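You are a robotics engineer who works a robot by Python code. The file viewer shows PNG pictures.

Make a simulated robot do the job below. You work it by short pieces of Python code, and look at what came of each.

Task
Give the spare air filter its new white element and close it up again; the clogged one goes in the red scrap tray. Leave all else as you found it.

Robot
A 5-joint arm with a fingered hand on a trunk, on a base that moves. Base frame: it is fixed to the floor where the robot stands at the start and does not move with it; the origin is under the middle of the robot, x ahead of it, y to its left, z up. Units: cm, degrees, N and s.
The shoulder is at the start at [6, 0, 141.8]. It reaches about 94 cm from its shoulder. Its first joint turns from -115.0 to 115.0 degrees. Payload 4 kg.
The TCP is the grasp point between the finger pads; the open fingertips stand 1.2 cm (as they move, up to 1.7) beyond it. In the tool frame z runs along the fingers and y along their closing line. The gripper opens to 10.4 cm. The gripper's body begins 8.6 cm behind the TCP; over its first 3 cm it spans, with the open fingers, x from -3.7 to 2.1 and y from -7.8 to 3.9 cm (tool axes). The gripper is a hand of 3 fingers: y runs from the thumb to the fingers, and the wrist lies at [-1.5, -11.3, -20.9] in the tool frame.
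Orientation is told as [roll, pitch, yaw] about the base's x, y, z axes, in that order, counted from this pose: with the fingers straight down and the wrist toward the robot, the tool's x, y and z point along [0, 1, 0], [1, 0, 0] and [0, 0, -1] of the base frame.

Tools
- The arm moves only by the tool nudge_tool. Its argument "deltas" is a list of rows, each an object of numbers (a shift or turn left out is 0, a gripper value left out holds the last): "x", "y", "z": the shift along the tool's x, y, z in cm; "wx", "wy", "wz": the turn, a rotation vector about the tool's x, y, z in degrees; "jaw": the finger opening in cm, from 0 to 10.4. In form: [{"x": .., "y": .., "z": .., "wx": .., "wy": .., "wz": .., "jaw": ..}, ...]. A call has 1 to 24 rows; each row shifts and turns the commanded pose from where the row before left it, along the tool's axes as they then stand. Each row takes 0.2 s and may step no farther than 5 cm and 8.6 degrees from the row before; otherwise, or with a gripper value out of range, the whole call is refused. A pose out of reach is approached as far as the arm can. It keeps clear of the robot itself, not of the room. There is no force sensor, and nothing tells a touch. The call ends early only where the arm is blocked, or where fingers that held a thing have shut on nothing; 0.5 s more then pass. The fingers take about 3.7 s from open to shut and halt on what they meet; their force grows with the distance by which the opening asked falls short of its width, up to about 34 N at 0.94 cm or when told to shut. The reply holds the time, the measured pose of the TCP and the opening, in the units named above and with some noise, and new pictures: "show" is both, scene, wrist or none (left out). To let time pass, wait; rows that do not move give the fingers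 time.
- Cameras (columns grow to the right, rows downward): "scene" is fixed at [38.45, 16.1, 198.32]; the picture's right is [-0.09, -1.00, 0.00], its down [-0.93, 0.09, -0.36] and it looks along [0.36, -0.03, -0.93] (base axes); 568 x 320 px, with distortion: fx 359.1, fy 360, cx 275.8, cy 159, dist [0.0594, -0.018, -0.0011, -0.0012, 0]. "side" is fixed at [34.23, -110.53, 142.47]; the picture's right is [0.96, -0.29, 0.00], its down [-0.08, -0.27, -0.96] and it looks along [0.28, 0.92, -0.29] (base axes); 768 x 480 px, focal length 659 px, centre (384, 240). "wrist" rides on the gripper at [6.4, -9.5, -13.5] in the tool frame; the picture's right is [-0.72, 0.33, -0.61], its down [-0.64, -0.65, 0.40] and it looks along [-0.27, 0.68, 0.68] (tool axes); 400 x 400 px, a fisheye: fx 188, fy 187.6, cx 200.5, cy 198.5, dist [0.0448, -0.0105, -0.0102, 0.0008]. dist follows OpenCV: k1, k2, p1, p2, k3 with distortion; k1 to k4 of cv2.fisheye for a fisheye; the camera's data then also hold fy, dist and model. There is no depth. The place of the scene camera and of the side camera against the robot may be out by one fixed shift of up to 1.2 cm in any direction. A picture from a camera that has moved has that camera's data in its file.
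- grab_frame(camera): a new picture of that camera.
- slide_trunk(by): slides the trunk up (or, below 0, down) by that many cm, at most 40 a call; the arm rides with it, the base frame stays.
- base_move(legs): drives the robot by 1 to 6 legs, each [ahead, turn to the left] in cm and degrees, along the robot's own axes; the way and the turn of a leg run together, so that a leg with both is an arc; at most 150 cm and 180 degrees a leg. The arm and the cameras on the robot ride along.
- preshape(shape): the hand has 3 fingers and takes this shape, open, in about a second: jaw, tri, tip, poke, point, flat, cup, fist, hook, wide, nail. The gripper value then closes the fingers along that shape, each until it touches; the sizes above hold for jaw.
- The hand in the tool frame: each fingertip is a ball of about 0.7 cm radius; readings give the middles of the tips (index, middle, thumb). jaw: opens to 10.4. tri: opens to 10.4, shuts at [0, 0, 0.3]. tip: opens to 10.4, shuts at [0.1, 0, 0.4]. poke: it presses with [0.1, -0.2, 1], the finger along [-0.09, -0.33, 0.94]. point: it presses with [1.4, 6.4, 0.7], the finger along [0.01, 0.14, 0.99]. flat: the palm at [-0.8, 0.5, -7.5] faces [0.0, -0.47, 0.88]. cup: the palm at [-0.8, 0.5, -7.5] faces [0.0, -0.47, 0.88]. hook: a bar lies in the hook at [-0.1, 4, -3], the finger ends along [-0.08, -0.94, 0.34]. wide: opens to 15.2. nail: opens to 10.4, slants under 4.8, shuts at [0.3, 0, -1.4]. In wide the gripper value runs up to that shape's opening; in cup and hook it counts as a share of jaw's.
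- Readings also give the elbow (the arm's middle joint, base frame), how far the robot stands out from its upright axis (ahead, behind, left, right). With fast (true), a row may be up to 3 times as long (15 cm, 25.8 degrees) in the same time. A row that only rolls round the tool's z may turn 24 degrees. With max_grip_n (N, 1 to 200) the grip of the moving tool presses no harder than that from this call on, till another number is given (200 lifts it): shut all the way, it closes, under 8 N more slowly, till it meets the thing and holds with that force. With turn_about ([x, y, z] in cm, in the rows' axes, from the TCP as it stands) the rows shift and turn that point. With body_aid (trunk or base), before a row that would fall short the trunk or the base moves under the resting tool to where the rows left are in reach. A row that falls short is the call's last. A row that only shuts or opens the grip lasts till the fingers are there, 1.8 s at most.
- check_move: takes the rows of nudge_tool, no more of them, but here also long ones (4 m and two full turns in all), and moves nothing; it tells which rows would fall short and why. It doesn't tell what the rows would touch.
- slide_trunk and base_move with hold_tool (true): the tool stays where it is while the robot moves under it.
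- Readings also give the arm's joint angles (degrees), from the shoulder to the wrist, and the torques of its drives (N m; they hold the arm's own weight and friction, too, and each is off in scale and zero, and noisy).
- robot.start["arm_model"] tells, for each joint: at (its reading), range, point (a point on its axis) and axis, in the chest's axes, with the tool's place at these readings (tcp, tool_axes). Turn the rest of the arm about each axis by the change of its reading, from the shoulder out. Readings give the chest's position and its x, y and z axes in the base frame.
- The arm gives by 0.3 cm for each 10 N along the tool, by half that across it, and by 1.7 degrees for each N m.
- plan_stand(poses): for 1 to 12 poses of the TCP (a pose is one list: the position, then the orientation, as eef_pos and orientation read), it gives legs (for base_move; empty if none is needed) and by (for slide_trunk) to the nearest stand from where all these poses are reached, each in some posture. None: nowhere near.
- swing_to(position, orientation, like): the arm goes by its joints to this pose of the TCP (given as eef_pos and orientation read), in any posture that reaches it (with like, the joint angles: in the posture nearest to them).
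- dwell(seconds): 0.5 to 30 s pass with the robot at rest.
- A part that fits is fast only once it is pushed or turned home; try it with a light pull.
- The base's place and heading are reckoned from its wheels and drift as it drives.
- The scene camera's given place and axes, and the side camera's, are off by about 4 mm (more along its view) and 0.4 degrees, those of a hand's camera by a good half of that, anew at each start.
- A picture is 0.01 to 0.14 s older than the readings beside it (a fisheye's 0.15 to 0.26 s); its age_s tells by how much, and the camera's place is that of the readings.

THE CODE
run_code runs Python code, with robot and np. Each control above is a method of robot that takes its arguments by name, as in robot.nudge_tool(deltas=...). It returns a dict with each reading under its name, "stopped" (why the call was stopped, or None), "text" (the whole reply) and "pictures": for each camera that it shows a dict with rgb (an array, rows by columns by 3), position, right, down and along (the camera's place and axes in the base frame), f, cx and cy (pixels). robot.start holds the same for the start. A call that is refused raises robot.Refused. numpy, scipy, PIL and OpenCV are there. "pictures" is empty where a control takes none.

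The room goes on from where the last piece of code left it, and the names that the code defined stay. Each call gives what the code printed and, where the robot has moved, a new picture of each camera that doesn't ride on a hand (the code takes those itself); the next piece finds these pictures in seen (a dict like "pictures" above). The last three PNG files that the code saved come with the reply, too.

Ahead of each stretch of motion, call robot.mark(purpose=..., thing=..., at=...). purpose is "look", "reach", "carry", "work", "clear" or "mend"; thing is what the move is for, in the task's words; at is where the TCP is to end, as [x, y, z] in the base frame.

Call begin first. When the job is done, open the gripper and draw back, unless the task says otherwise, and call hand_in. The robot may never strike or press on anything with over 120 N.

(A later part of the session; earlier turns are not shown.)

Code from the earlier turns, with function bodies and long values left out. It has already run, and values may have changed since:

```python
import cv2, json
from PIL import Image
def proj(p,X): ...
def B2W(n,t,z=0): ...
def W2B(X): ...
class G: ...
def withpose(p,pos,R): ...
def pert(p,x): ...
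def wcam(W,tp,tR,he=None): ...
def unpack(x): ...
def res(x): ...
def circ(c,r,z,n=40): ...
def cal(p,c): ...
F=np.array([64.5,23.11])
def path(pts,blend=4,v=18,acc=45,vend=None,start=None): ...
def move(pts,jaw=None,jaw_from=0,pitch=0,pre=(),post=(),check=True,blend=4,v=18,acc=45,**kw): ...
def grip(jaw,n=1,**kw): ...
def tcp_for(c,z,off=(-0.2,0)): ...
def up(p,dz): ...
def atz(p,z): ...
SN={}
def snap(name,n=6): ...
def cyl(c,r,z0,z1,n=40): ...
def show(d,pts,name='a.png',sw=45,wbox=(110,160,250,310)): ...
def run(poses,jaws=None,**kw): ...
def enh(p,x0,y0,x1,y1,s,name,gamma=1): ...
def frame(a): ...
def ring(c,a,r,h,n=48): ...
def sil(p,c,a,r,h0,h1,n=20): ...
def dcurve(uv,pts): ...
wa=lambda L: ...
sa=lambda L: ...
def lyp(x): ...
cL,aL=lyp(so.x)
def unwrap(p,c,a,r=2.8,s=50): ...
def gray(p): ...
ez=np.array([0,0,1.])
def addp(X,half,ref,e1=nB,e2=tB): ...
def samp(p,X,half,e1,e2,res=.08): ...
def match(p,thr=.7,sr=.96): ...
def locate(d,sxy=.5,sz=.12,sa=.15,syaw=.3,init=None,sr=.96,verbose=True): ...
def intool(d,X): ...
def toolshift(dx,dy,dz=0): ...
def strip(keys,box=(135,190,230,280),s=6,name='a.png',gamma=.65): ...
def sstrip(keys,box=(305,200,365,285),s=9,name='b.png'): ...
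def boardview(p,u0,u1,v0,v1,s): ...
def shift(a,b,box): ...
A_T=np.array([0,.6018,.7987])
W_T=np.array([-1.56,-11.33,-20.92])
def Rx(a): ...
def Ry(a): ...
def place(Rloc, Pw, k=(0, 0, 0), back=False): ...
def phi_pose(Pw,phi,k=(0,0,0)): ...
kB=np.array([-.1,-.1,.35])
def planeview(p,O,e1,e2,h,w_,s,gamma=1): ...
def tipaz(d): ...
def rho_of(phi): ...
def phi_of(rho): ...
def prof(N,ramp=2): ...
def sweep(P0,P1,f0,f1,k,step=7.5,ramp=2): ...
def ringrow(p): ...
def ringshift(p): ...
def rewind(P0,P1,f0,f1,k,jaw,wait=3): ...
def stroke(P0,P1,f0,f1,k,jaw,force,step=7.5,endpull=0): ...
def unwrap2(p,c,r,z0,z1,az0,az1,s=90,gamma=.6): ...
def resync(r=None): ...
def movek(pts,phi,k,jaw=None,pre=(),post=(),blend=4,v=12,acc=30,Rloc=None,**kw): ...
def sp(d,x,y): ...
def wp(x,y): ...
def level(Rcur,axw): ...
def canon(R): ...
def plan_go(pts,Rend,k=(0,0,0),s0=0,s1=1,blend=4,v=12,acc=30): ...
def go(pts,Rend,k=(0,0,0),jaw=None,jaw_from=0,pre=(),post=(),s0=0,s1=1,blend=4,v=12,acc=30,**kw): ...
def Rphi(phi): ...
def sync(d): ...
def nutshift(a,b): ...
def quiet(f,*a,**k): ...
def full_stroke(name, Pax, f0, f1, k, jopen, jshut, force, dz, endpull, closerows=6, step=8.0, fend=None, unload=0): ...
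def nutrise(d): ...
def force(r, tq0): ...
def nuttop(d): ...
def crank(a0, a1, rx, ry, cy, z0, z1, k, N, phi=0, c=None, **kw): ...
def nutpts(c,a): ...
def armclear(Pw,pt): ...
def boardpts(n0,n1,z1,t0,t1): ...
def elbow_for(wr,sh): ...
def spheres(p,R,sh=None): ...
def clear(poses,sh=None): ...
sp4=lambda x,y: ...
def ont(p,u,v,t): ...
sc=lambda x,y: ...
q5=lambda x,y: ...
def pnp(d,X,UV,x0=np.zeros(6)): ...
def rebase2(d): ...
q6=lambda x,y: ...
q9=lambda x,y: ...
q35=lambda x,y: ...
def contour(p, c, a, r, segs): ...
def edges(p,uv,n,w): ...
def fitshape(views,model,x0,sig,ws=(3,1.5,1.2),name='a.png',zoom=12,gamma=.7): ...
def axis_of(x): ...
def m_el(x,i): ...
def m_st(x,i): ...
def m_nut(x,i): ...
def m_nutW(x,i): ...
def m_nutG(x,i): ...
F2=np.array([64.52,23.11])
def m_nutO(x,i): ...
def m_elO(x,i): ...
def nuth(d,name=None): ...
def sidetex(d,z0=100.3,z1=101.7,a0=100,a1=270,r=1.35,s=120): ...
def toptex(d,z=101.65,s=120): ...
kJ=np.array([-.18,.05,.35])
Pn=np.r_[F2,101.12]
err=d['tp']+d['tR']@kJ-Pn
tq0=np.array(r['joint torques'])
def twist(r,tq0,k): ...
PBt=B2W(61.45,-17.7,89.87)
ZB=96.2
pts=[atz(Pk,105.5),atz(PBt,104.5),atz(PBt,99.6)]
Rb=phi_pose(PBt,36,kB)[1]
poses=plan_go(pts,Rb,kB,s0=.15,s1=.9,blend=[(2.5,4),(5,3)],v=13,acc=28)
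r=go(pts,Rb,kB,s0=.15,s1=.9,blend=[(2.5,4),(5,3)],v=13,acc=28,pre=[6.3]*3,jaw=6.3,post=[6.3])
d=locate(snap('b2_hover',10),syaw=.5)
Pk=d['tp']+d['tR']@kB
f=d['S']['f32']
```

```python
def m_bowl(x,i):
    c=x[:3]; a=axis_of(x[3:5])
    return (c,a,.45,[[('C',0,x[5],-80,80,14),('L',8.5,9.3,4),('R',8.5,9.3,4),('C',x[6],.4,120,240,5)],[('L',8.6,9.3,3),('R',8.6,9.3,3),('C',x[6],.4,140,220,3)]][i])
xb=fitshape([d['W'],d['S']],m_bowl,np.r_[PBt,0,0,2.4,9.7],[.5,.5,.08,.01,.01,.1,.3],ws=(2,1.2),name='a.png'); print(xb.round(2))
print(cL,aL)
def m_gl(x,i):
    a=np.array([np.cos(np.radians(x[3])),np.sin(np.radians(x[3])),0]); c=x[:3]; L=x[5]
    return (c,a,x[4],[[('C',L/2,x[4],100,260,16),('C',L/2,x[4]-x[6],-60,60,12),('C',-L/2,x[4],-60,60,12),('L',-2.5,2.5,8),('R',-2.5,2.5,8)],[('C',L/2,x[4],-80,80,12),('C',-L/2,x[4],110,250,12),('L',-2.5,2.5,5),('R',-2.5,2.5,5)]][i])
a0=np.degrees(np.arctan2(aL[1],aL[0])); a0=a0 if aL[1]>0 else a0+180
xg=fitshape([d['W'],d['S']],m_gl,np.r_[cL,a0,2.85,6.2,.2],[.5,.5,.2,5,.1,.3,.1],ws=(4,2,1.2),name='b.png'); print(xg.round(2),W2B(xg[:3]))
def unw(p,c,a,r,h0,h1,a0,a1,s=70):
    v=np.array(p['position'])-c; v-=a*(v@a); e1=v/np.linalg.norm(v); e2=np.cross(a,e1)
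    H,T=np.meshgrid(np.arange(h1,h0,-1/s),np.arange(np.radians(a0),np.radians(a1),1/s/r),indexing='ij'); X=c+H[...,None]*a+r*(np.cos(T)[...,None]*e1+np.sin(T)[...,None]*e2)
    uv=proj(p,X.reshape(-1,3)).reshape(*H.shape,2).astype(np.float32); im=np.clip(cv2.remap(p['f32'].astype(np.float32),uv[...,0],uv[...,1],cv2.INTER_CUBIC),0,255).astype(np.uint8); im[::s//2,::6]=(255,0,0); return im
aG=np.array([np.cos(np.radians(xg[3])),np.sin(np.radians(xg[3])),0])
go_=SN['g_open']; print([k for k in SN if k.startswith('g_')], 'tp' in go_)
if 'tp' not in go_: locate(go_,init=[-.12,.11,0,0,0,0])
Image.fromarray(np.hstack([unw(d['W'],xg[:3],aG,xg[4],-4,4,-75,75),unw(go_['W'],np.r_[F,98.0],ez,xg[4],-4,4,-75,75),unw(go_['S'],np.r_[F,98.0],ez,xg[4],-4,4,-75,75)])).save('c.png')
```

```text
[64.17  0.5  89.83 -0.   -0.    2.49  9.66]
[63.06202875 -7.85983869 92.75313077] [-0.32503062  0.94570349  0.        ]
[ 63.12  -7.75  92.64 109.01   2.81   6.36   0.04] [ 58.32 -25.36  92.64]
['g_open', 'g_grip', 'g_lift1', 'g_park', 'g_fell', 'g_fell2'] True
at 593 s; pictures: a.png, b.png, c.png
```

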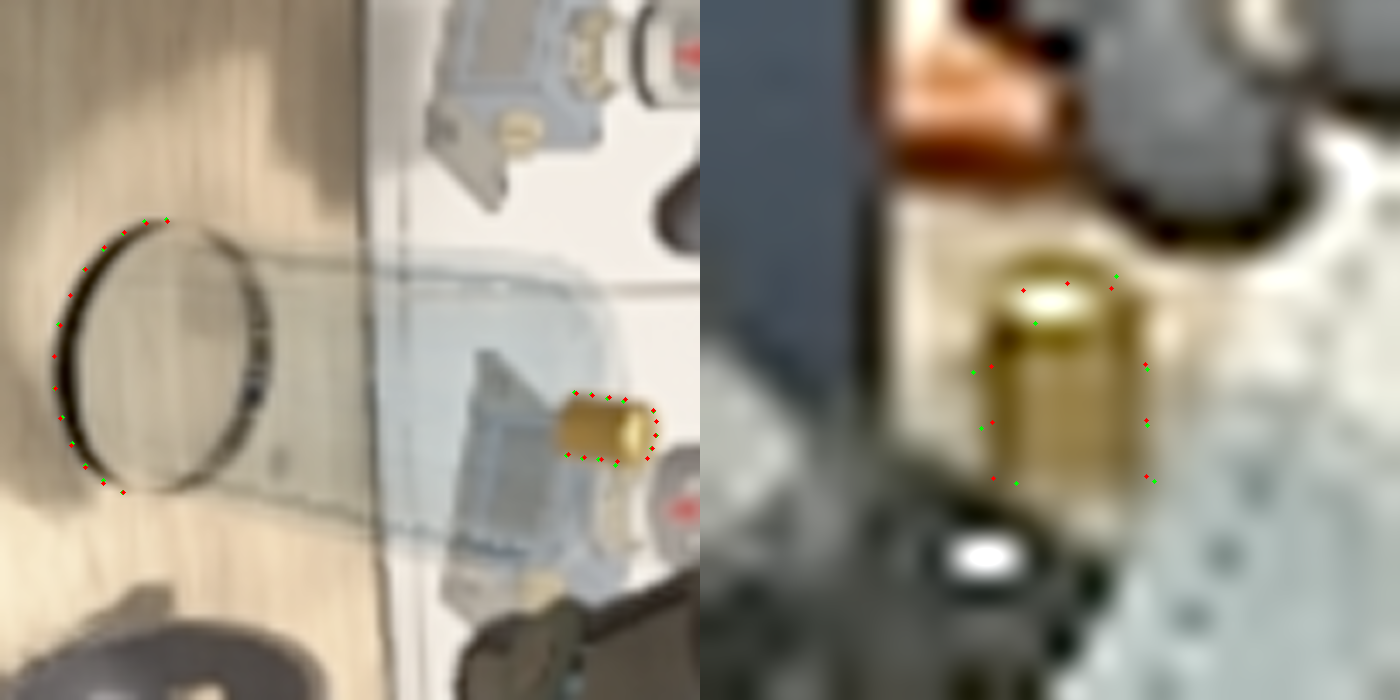

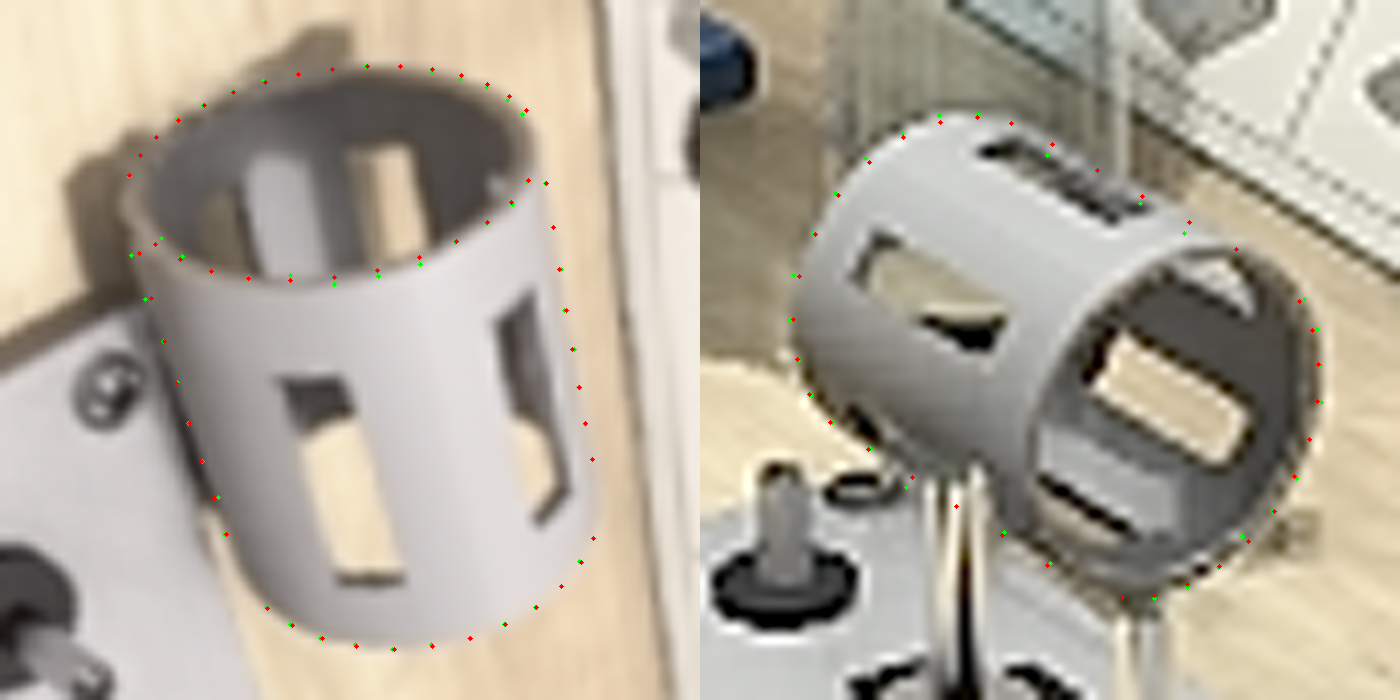

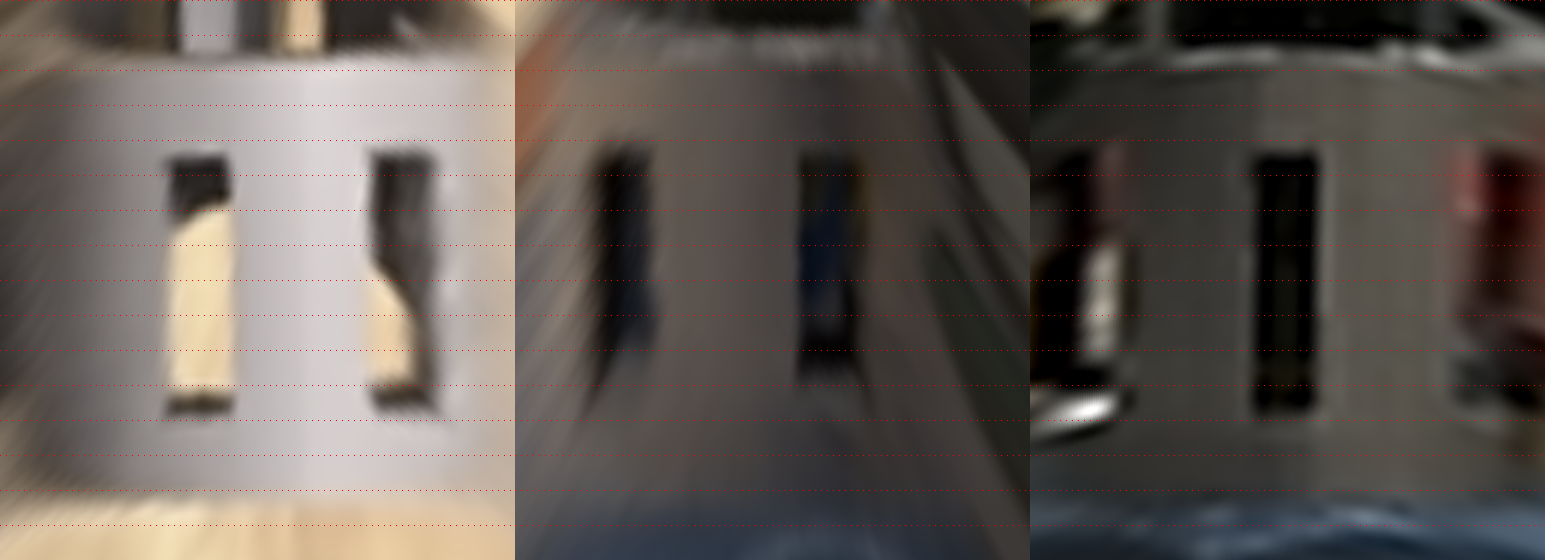

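```python
ks=['g_grip','g_lift1','g_park','g_fell','g_fell2']
for k in ks: print(k,SN[k]['r']['time_s'],W2B(SN[k]['r']['eef_pos']),SN[k]['r']['orientation'],SN[k]['r']['opening'],SN[k]['r']['fingertips'],SN[k]['r']['stopped'])
Image.fromarray(np.hstack([cv2.resize(SN[k]['S']['rgb'][170:380,290:410],None,fx=3,fy=3,interpolation=cv2.INTER_CUBIC) for k in ks])).save('a.png')
Image.fromarray(np.hstack([cv2.resize(SN[k]['W']['rgb'][130:370,40:260],None,fx=2,fy=2,interpolation=cv2.INTER_CUBIC) for k in ks[1:]])).save('b.png')
```

```text
g_grip 9.5 [ 68.46   3.9  100.18] [0.0, 0.0, 34.9] 5.0 [[0.59, 3.05, 0.35], [-1.1, 3.17, 0.43], [0.05, -3.43, 0.34]] None
g_lift1 10.4 [ 68.38   3.86 102.08] [0.2, 0.0, 34.8] 4.87 [[0.59, 3.05, 0.35], [-1.12, 3.16, 0.44], [0.05, -3.43, 0.34]] None
g_park 13.6 [ 62.94 -21.79 107.67] [0.3, 0.1, 2.4] 2.67 [[0.63, 1.96, 0.4], [-1.13, 2.22, 0.38], [0.04, -1.99, 0.29]] stopped in row 14: the held thing left the tool; the commanded pose is now the measured one
g_fell 13.6 [ 62.94 -21.79 107.67] [0.3, 0.1, 2.4] 2.67 [[0.63, 1.96, 0.4], [-1.13, 2.22, 0.38], [0.04, -1.99, 0.29]] stopped in row 14: the held thing left the tool; the commanded pose is now the measured one
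g_fell2 13.6 [ 62.94 -21.79 107.67] [0.3, 0.1, 2.4] 2.67 [[0.63, 1.96, 0.4], [-1.13, 2.22, 0.38], [0.04, -1.99, 0.29]] stopped in row 14: the held thing left the tool; the commanded pose is now the measured one
at 593 s; pictures: a.png, b.png
```

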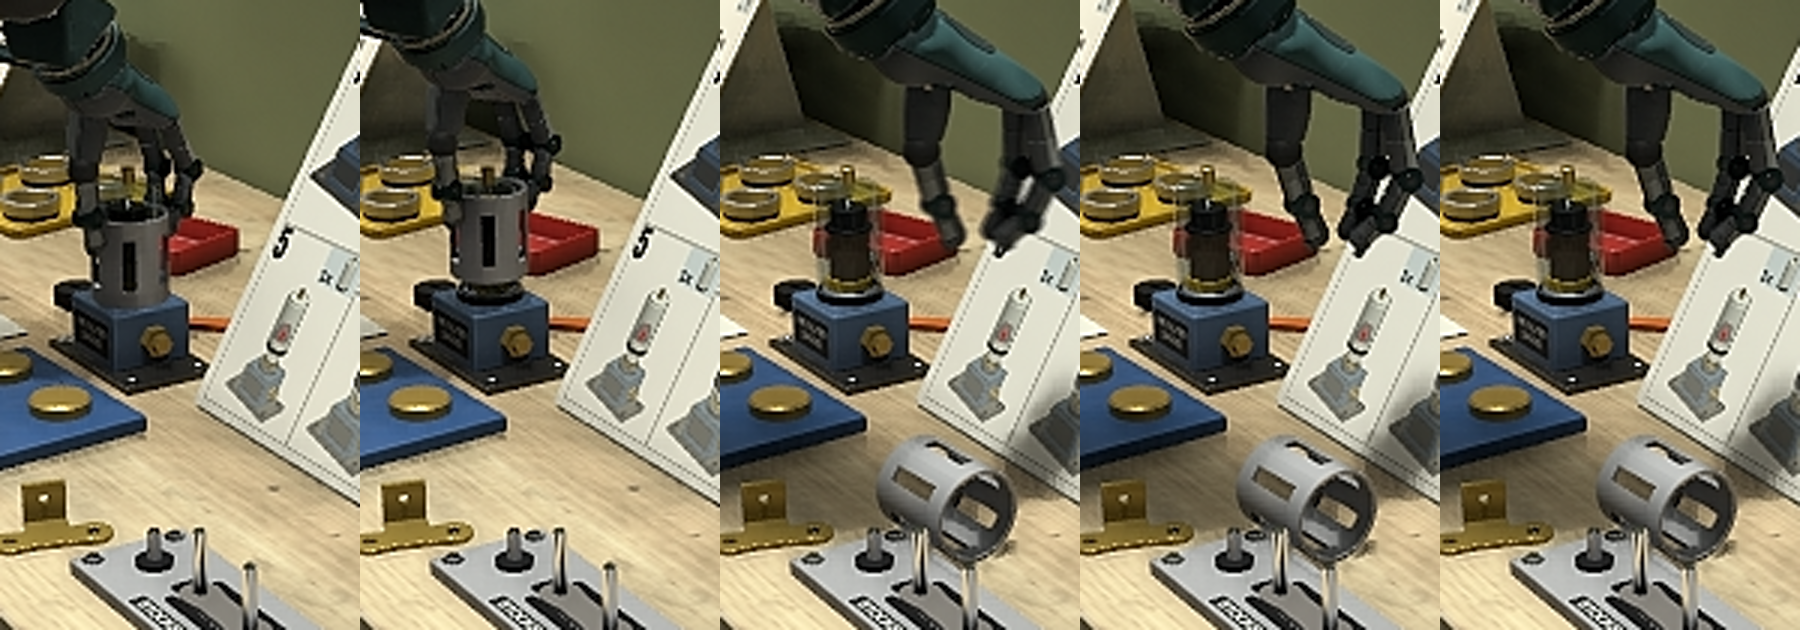

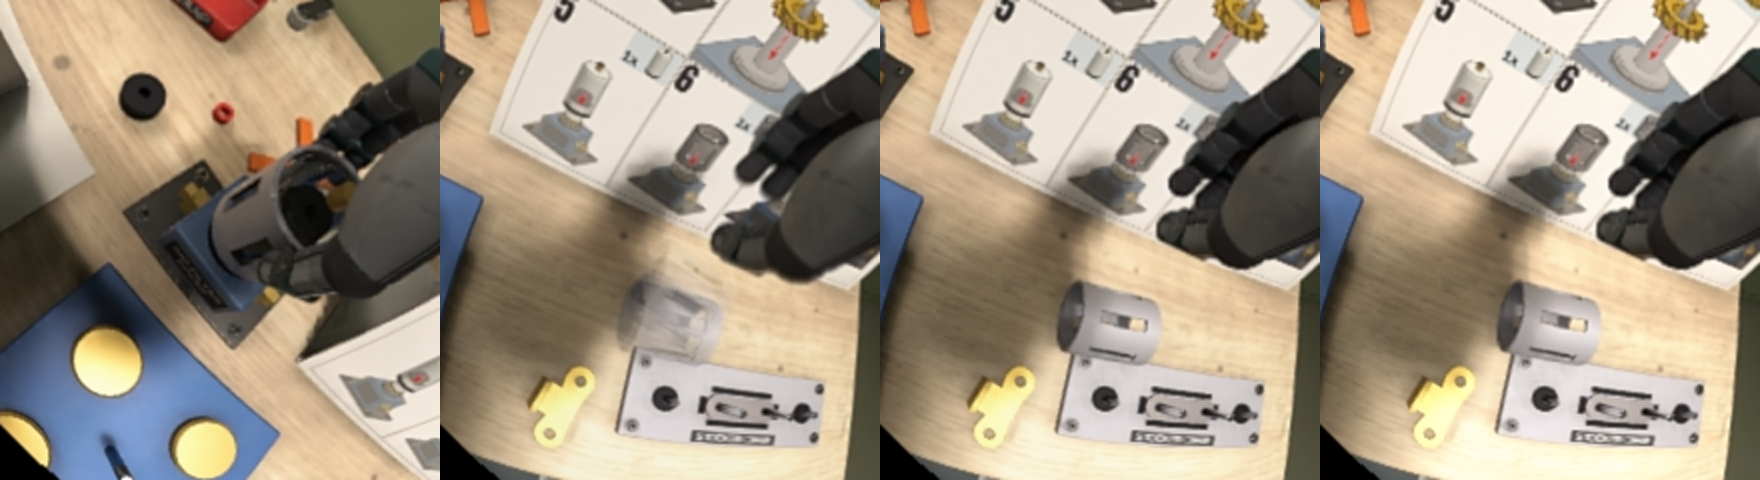

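```python
sync(d); PBt=np.r_[xb[:2],89.85]; Pg=atz(PBt,ZB); XG=xg.copy()
poses=plan_go([atz(PBt,98.6),Pg],Rb,kB,blend=.8,v=4,acc=10)
r=run(poses+poses[-1:],[6.0]*(len(poses)+1))
d=locate(snap('b2_down',6),init=d['x'],syaw=.5); Pk=d['tp']+d['tR']@kB
def m_bowl2(x,i):
    c=x[:3]; a=axis_of(x[3:5])
    return (c,a,.45,[[('C',0,2.49,-85,85,20),('C',.45,2.45,140,220,8)],[('L',8.6,9.3,3),('R',8.6,9.3,3)]][i])
xb2=fitshape([d['W']],m_bowl2,np.r_[PBt,0,0],[.5,.5,.05,.01,.01],ws=(2,1.2),name='b.png'); print(xb2.round(2),Pk,intool(d,atz(xb2[:3],Pk[2]))-kB)
show(d,np.vstack([cyl(Pk,2.45,89.87,98.07),circ(Pk,.4,99.5,10)]),'a.png',wbox=(90,160,250,310))
```

```text
t 594.6 stop None pos [63.98, 1.88, 96.12] B [ 61.88 -16.37  96.12] ori [-35.8, -0.1, 52.4] open 5.96
   meas-cmd [-0.03  1.13 -0.3 ] [ 0.2  -0.1   0.97] tq [-0.68, -17.0, 0.73, -0.71, 0.17, -0.91, -0.23] tips [[0.65, 3.64, 0.46], [-1.12, 3.66, 0.42], [0.01, -3.79, 0.31]]
loc n [0, 2, 4, 12, 18] rms px 0.63 corr [ 0.22 -1.01 -0.11 -0.22 -0.06 -1.24] true-cmd [ 0.19  0.12 -0.42]
[64.12  0.55 89.87 -0.   -0.  ] [64.36447327  0.61344379 95.78257027] [ 0.12 -0.2  -0.09]
at 595 s; pictures: scene, side, b.png, a.png
```

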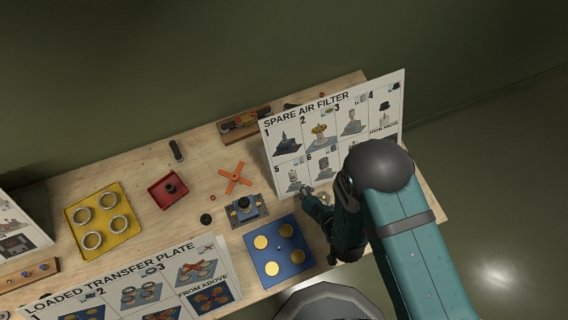

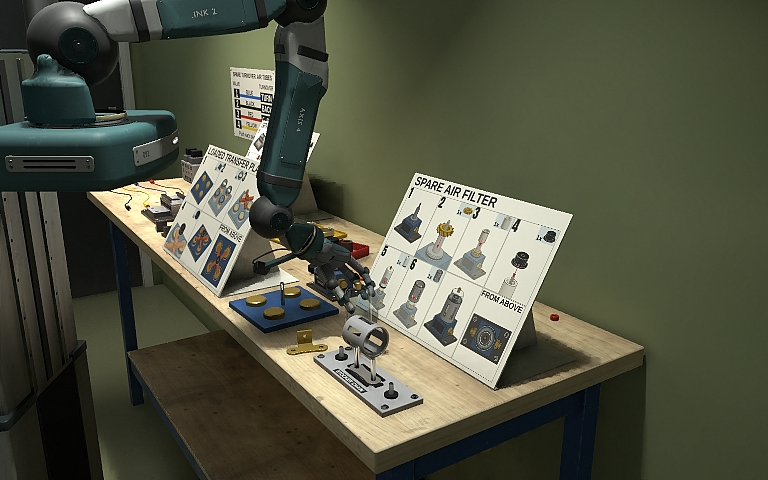

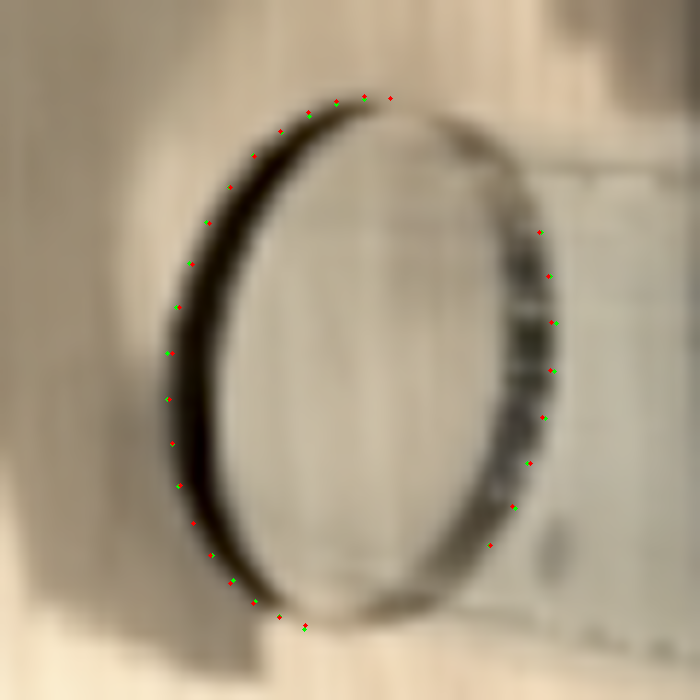

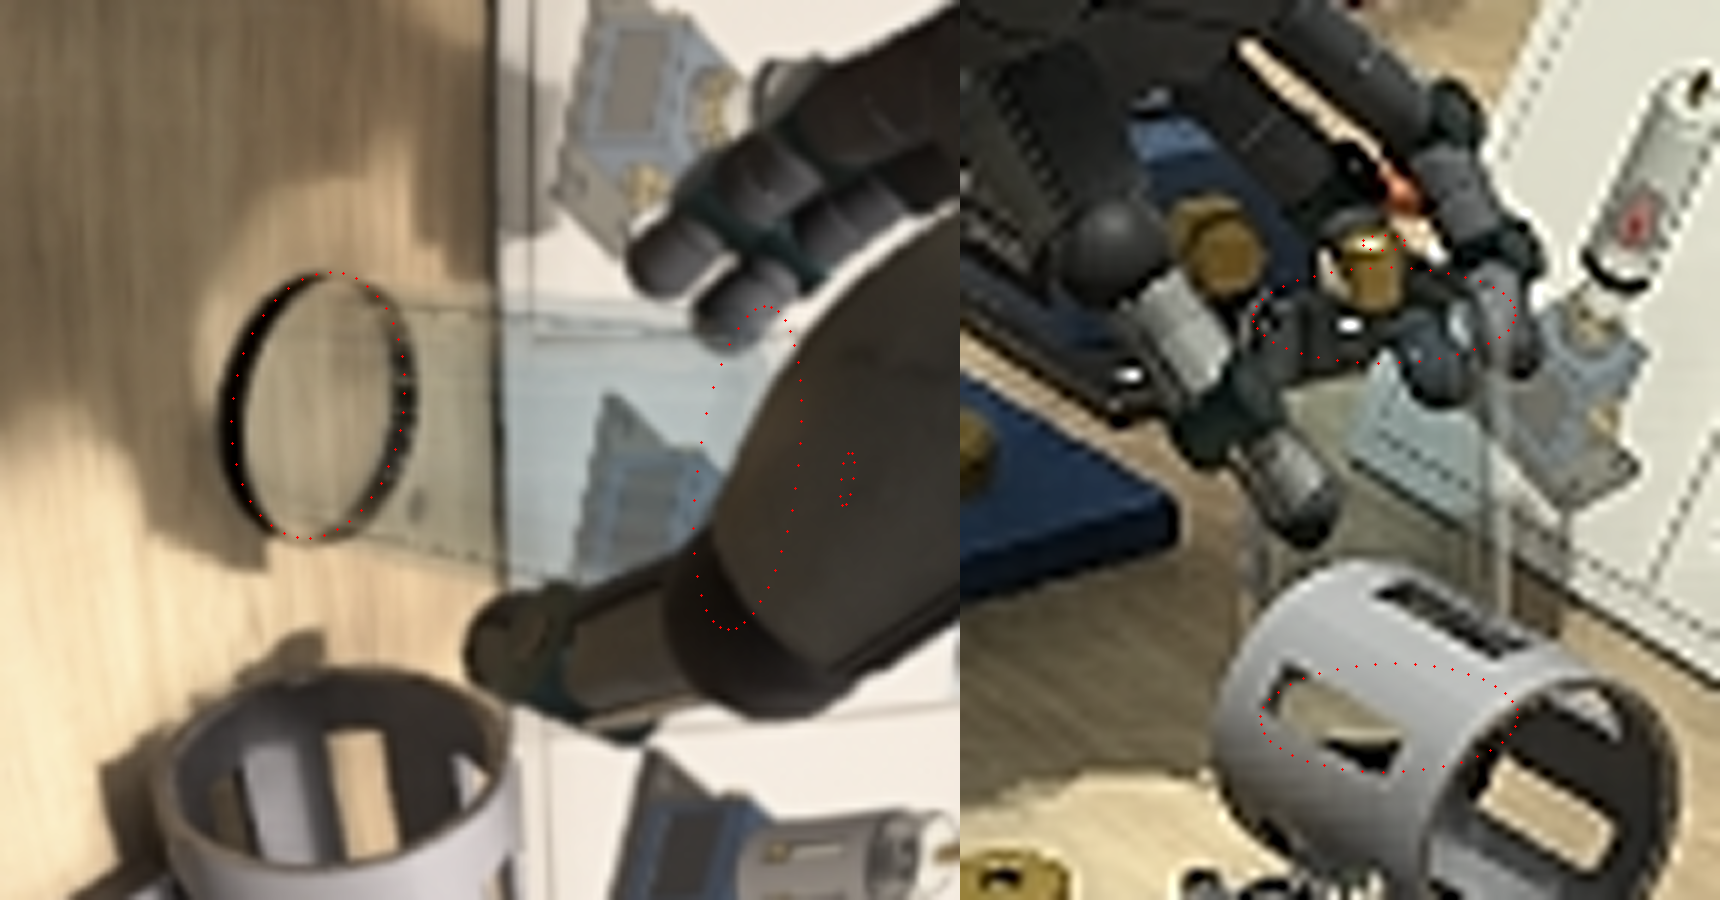

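```python
sync(d); PBt=np.r_[64.15,.53,89.85]; Pg=atz(PBt,96.1)
r=run([phi_pose(Pg,36,kB)]*10,[3.6]*10,max_grip_n=4.5)
d=snap('b2_grip',4); assert 4.1<r['opening']<5.2
robot.mark(purpose='carry',thing='bowl of the spare air filter',at=[F[0],F[1],102.0])
pts=[atz(Pg,109.5),np.r_[F2,109.8],np.r_[F2,108.7]]
poses=plan_go(pts,Rb,kB,blend=[(8,8),(3,1)],v=9,acc=15); print(len(poses),clear(poses),clear([phi_pose(np.r_[F2,z],36,kB) for z in np.arange(109,101,-1)]))
assert clear(poses)[0][1][0]>1.5
r=run(poses+poses[-1:])
d=locate(snap('b2_over',10),syaw=.5); Pk=d['tp']+d['tR']@kB; print(Pk)
strip(['b2_down','b2_grip','b2_over'],box=(115,180,225,280),s=5,name='c.png')
xb2=fitshape([d['W'],d['S']],m_bowl2,np.r_[Pk+[0,0,-6.25],0,0],[.5,.5,.3,5,5],ws=(3,2,1.2),name='b.png'); print(xb2.round(2))
show(d,np.vstack([cyl(Pk,2.45,Pk[2]-6.25,Pk[2]+2),circ(Pk,.4,Pk[2]+3.4,10)]),'a.png',wbox=(90,160,250,310))
```

```text
t 596.7 stop None pos [63.58, 1.75, 96.42] B [ 61.46 -16.38  96.42] ori [-36.1, 0.5, 52.9] open 4.49
   meas-cmd [-0.41  0.96  0.1 ] [-0.1   0.5   1.42] tq [-0.44, -17.51, 0.55, -0.31, 0.09, -0.93, -0.23] tips [[0.55, 3.02, 0.39], [-1.16, 3.05, 0.37], [0.01, -2.98, 0.32]]
22 [(('b2', 'palm'), (3.3, 21)), (('b2', 'kn'), (4.5, 20)), (('b1', 'fi'), (5.4, 0)), (('b2', 'th'), (8.4, 21))] [(('b2', 'palm'), (3.1, 2)), (('b2', 'kn'), (4.5, 0)), (('b2', 'neck'), (6.8, 7)), (('b2', 'th'), (8.4, 0))]
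t 601.4 stop None pos [63.3, 24.14, 109.06] B [ 67.55   5.17 109.06] ori [-36.1, 0.1, 77.3] open 4.46
   meas-cmd [-0.97  0.86  0.14] [-0.1   0.1   1.48] tq [-0.84, -18.06, 0.56, -3.72, 0.14, -1.04, -0.18] tips [[0.55, 3.02, 0.39], [-1.16, 3.05, 0.37], [0.11, -3.02, 0.27]]
loc n [0, 1, 2, 3, 4, 11, 12, 13, 14, 15, 16] rms px 0.35 corr [ 0.61 -0.95  0.12  0.23 -0.1  -1.09] true-cmd [-0.36 -0.08  0.26]
[ 64.16501317  23.02869095 108.95551021]
[ 64.29  23.19 102.79   0.23  -0.94]
at 601 s; pictures: scene, side, c.png, b.png, a.png
```

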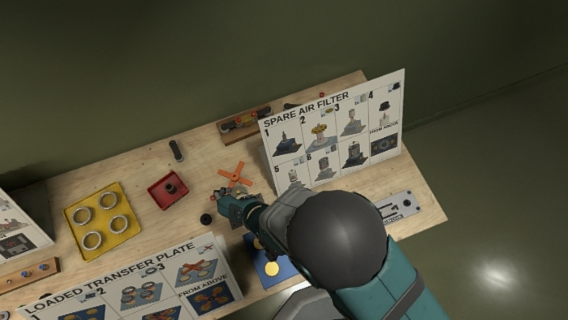

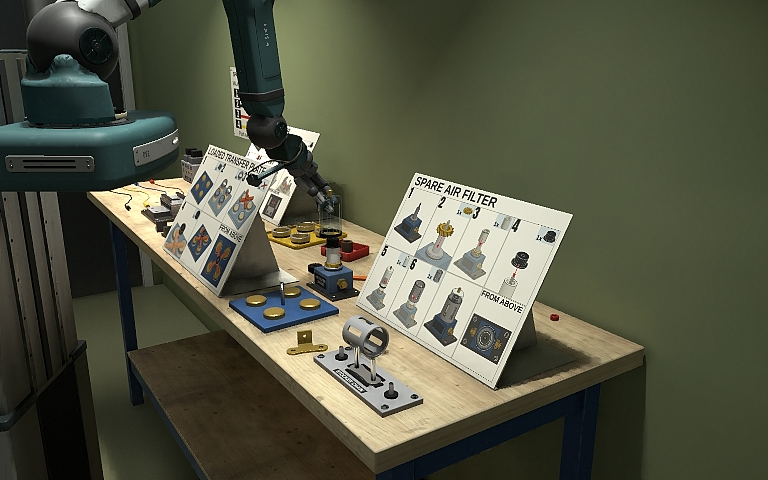

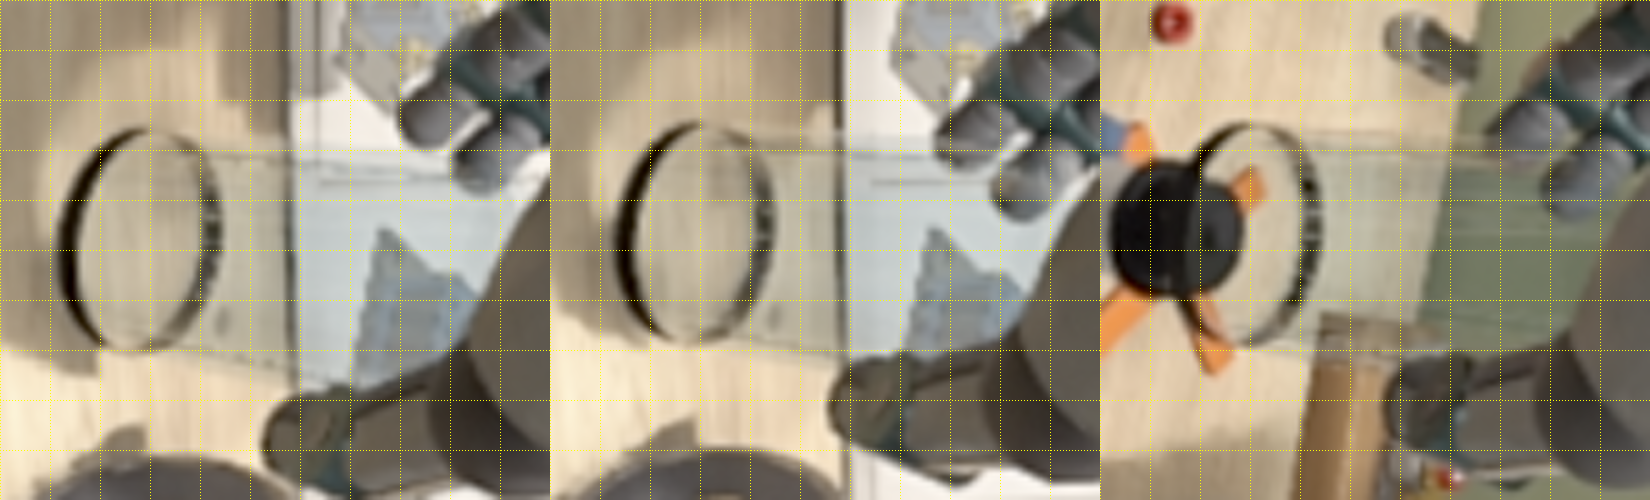

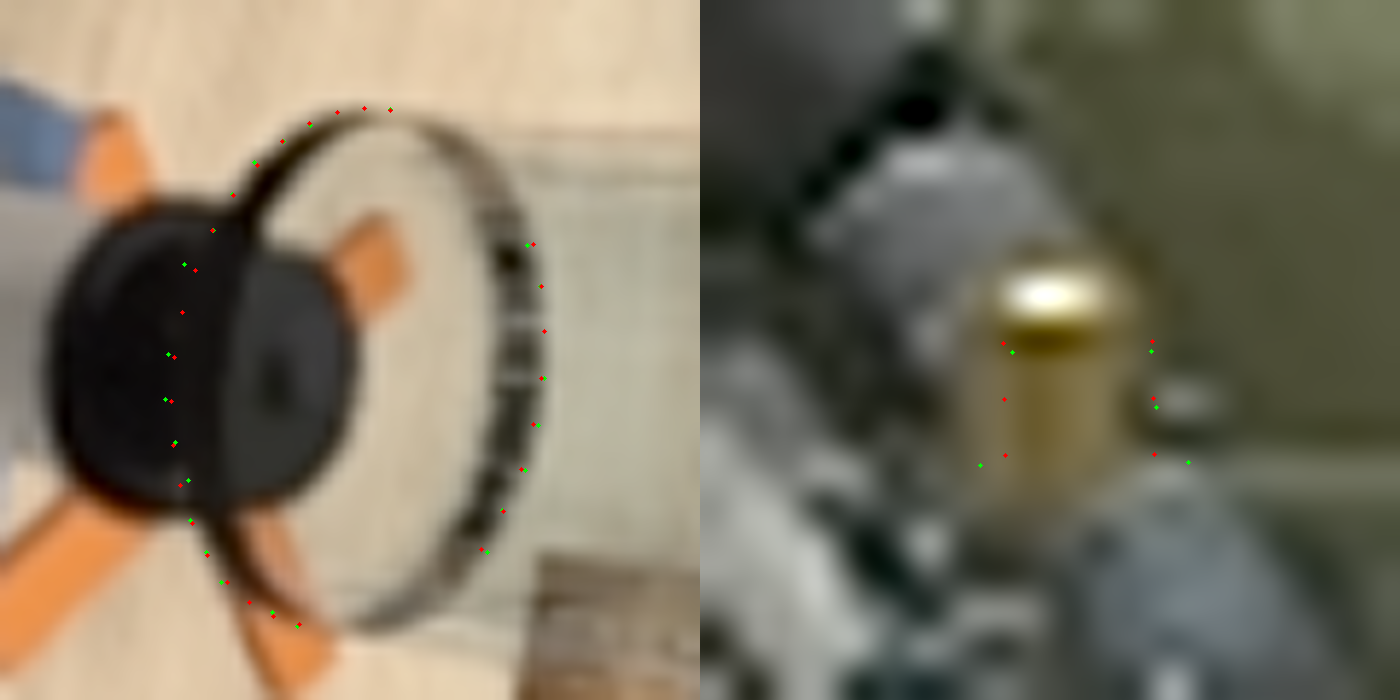

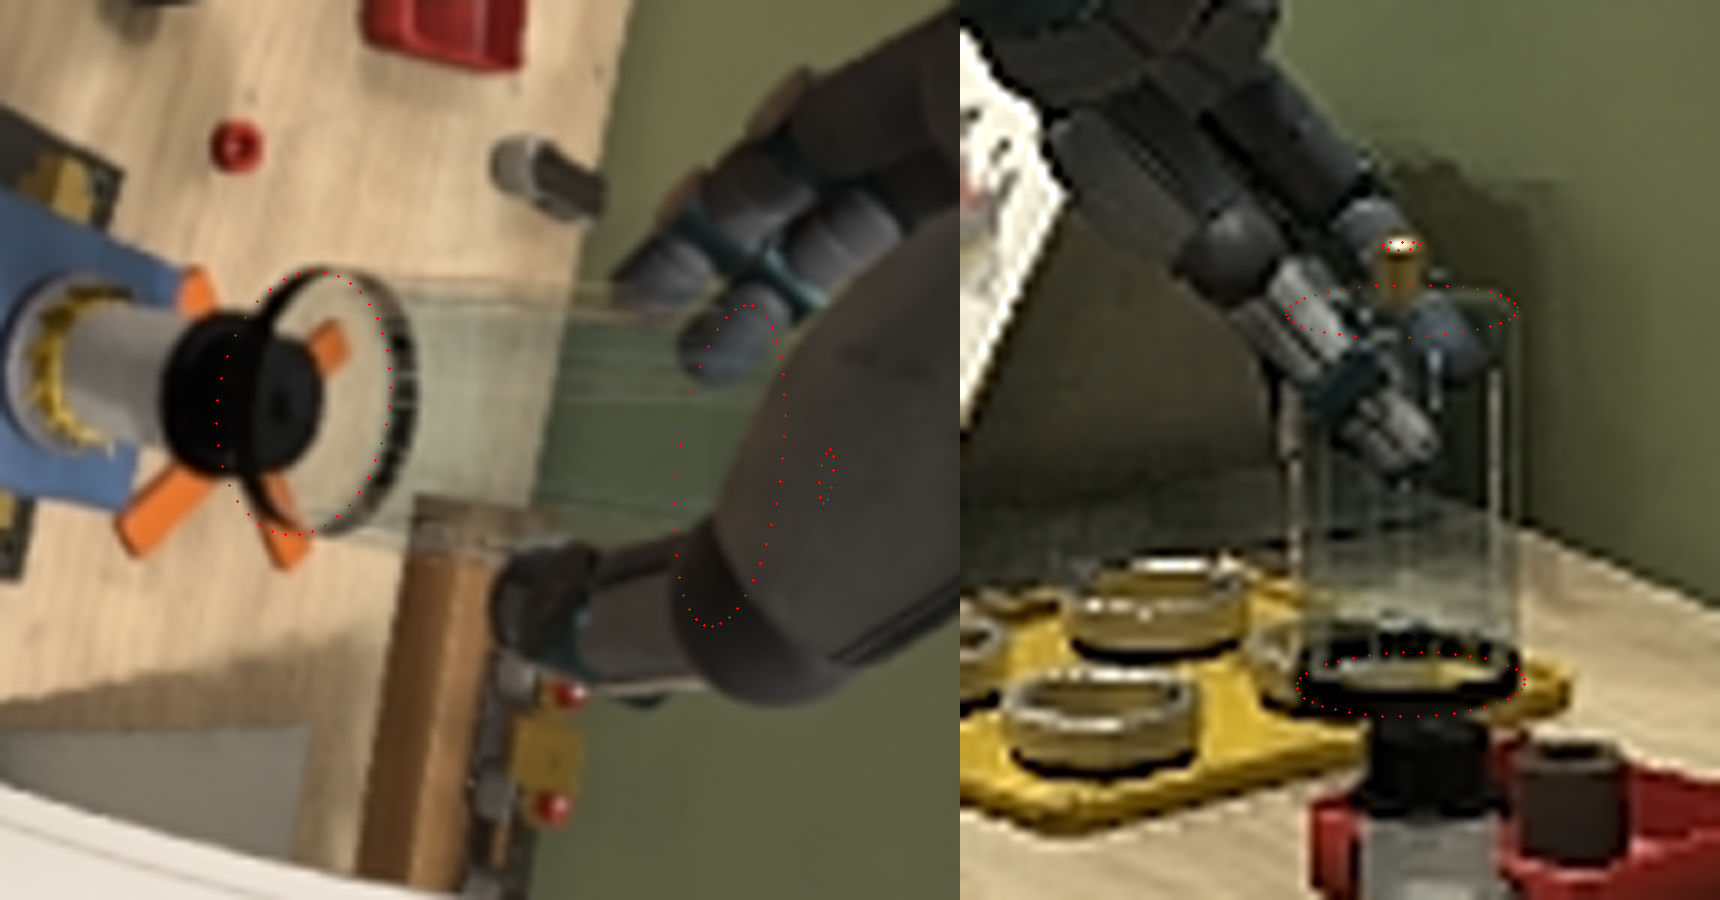

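```python
sync(d); kBb=d['tR'].T@(np.array([64.23,23.19,102.78])-d['tp']); RB2=level(d['tR'],axis_of([0,-.9]))
poses=plan_go([np.r_[F2,101.8],np.r_[F2,96.9]],RB2,kBb,blend=.7,v=4,acc=8)
r=run(poses+poses[-1:]); tq0=np.array(r['joint torques'])
d=locate(snap('b2_low',8),syaw=.5); Pb=d['tp']+d['tR']@kBb; print(Pb)
def m_bowl3(x,i):
    c=x[:3]; a=axis_of(x[3:5])
    return (c,a,2.47,[[('C',0,2.49,-85,85,20),('C',.45,2.45,95,120,4),('C',.45,2.45,240,265,4)],[('C',0,2.49,-80,80,10),('L',0,.4,3),('R',0,.4,3)]][i])
xb2=fitshape([d['W'],d['S']],m_bowl3,np.r_[Pb,0,0],[.5,.5,.3,.5,.5],ws=(1.5,1.2),name='b.png'); print(xb2.round(2))
show(d,np.vstack([circ(F2,2.47,Pb[2]),circ(F2,2.0,95.55),circ(F2,.4,Pb[2]+9.6,10)]),'a.png',wbox=(90,160,250,310))
```

```text
t 603.7 stop None pos [63.77, 24.21, 103.37] B [ 68.02   5.1  103.37] ori [-36.2, 0.8, 77.5] open 4.46
   meas-cmd [-0.43  1.    0.07] [0.16 0.07 1.  ] tq [-0.18, -18.45, 0.43, -3.21, 0.14, -0.89, -0.27] tips [[0.55, 3.02, 0.39], [-1.16, 3.05, 0.37], [0.01, -2.99, 0.19]]
loc n [0, 1, 2, 3, 4, 11, 12, 13, 14, 16] rms px 0.43 corr [ 0.48 -0.92 -0.09  0.06 -0.08 -1.05] true-cmd [ 0.05  0.08 -0.02]
[64.55843836 23.19302778 96.88055928]
[64.6  23.22 96.96 -2.21  0.13]
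at 604 s; pictures: scene, side, b.png, a.png
```

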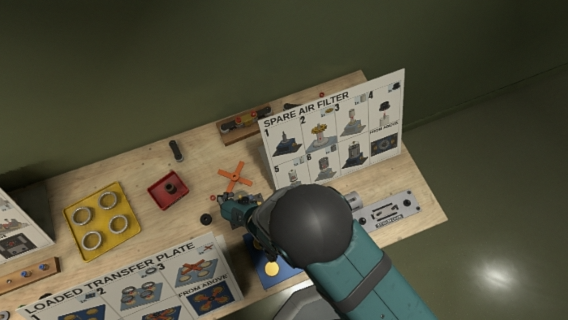

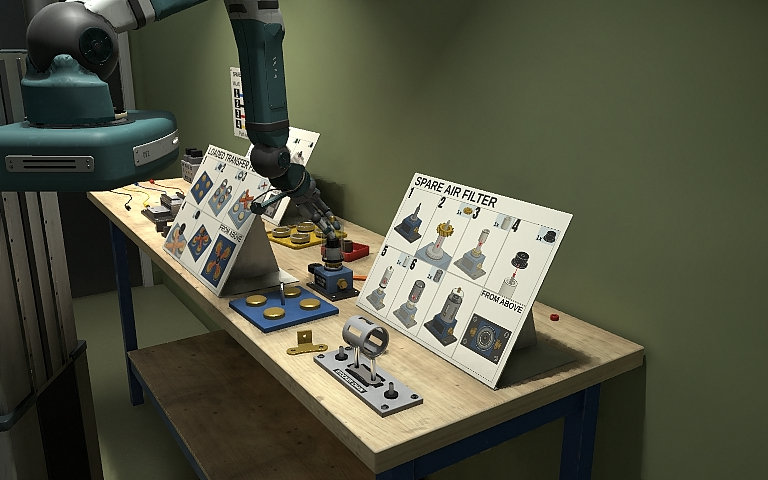

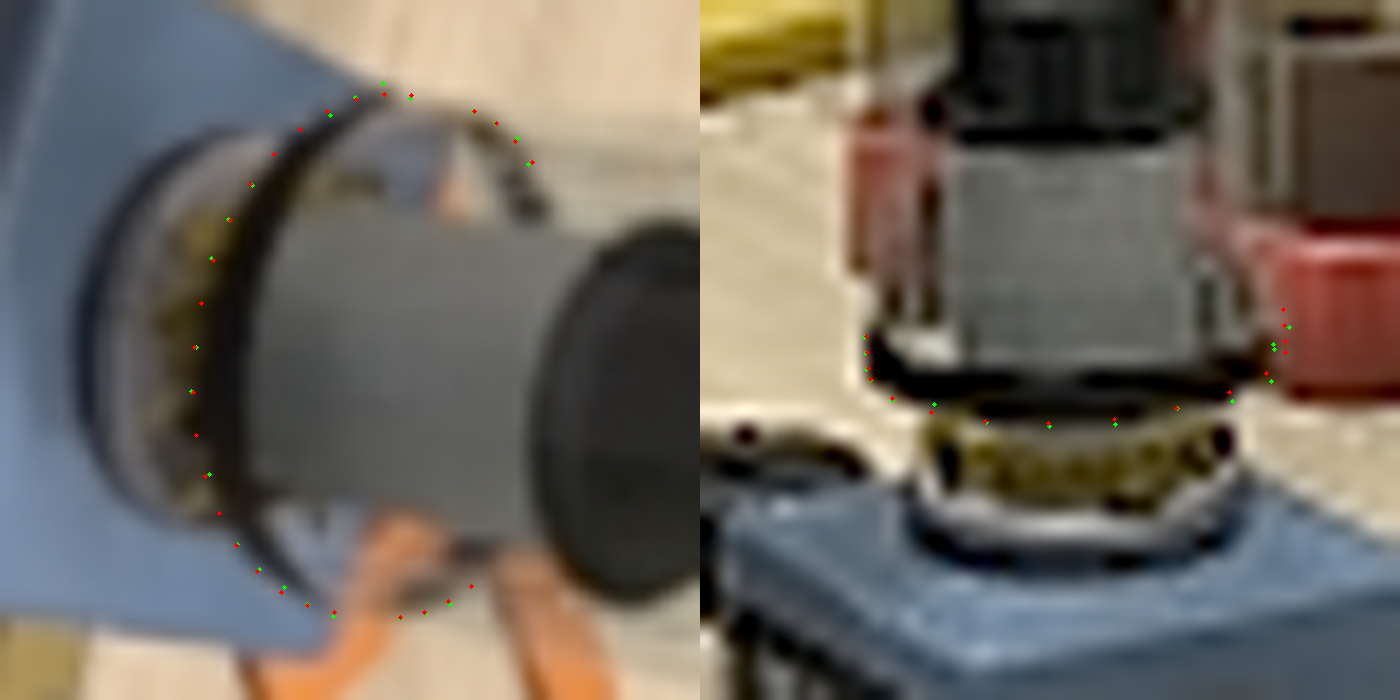

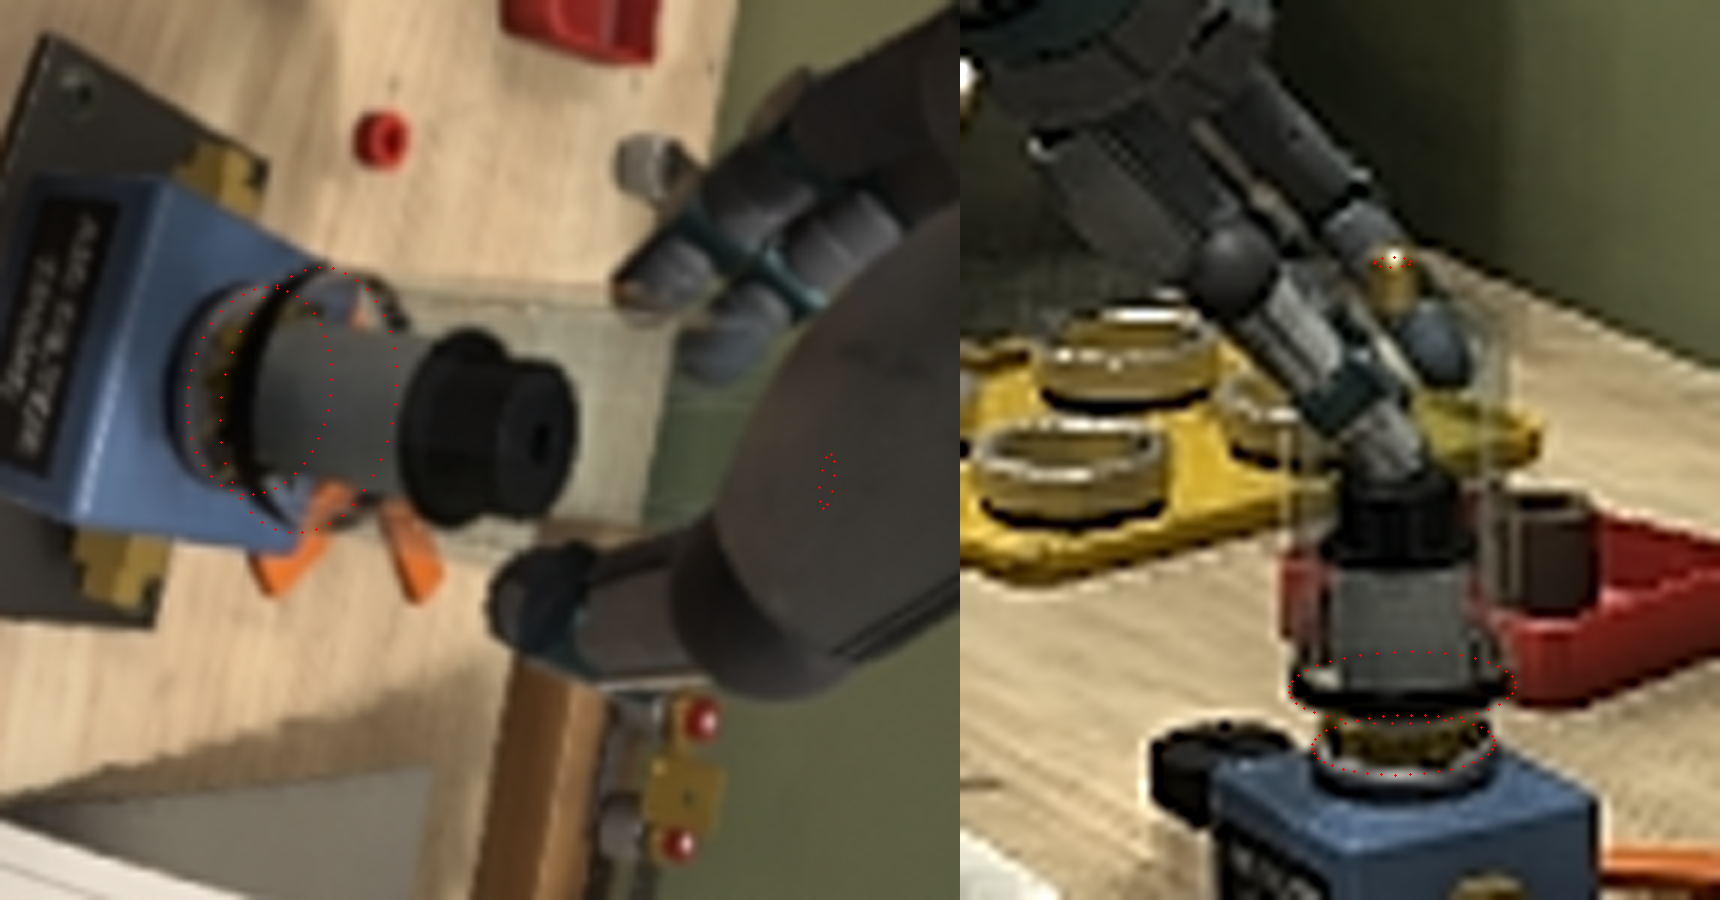

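```python
sync(d); G.p=G.p+[0,.01,.04]
robot.mark(purpose='work',thing='bowl of the spare air filter',at=[F[0],F[1],101.5])
r=run([place(RB2,np.r_[F2,z],kBb) for z in [96.8,96.5,96.1,95.75,95.5,95.35,95.3,95.3]]); print(force(r,tq0))
d=locate(snap('b2_set',8),syaw=.5); Pb=d['tp']+d['tR']@kBb; print(Pb)
def bowlz(d,name=None):
    x=fitshape([d['W']],lambda x,i:(x[:3],ez,2.47,[('C',.42,2.47,-50,50,14)]),np.r_[F2,95.2],[.001,.001,.4],ws=(2,1.2),name=name); return round(float(x[2]),2)
for k in ['b_open','b_s381','b_s645','b_s909','b_s997','b2_set']: print(k,ringrow(SN[k]['S']))
sstrip(['b_open','b_s645','b_s909','b_s997','b2_set'],box=(315,215,350,280),s=10)
show(d,np.vstack([circ(F2,2.47,95.4),circ(F2,.4,95.4+9.6,10)]),'a.png',wbox=(90,160,250,310))
```

```text
t 605.4 stop None pos [63.65, 24.13, 101.74] B [ 67.88   5.06 101.74] ori [-36.3, 0.7, 77.5] open 4.51
   meas-cmd [-0.55  0.92  0.04] [ 0.06 -0.03  1.  ] tq [-1.66, -18.02, 0.47, -2.6, 0.15, -0.62, -0.11] tips [[0.66, 2.88, 0.31], [-1.11, 2.92, 0.41], [0.01, -3.12, 0.32]]
[-2.9  1.3  0.1]
loc n [0, 1, 2, 4, 11, 12, 13, 14, 16] rms px 0.47 corr [ 0.59 -0.98 -0.09  0.04 -0.06 -1.04] true-cmd [ 0.04 -0.06 -0.05]
[64.55735551 23.06110274 95.25023726]
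b_open [0.162 0.269 0.808 0.091 0.02  0.068 0.959 1.    1.084]
b_s381 [0.138 0.39  0.247 0.011 0.005 0.591 1.033 1.    1.08 ]
b_s645 [0.127 0.173 0.004 0.033 0.087 0.715 1.009 1.    1.077]
b_s909 [0.144 0.019 0.015 0.015 0.091 0.598 1.028 1.    1.058]
b_s997 [0.039 0.207 0.513 0.395 0.063 0.467 1.053 1.    1.011]
b2_set [0.178 0.005 0.018 0.02  0.117 0.624 1.015 1.    1.039]
at 605 s; pictures: scene, side, b.png, a.png
```

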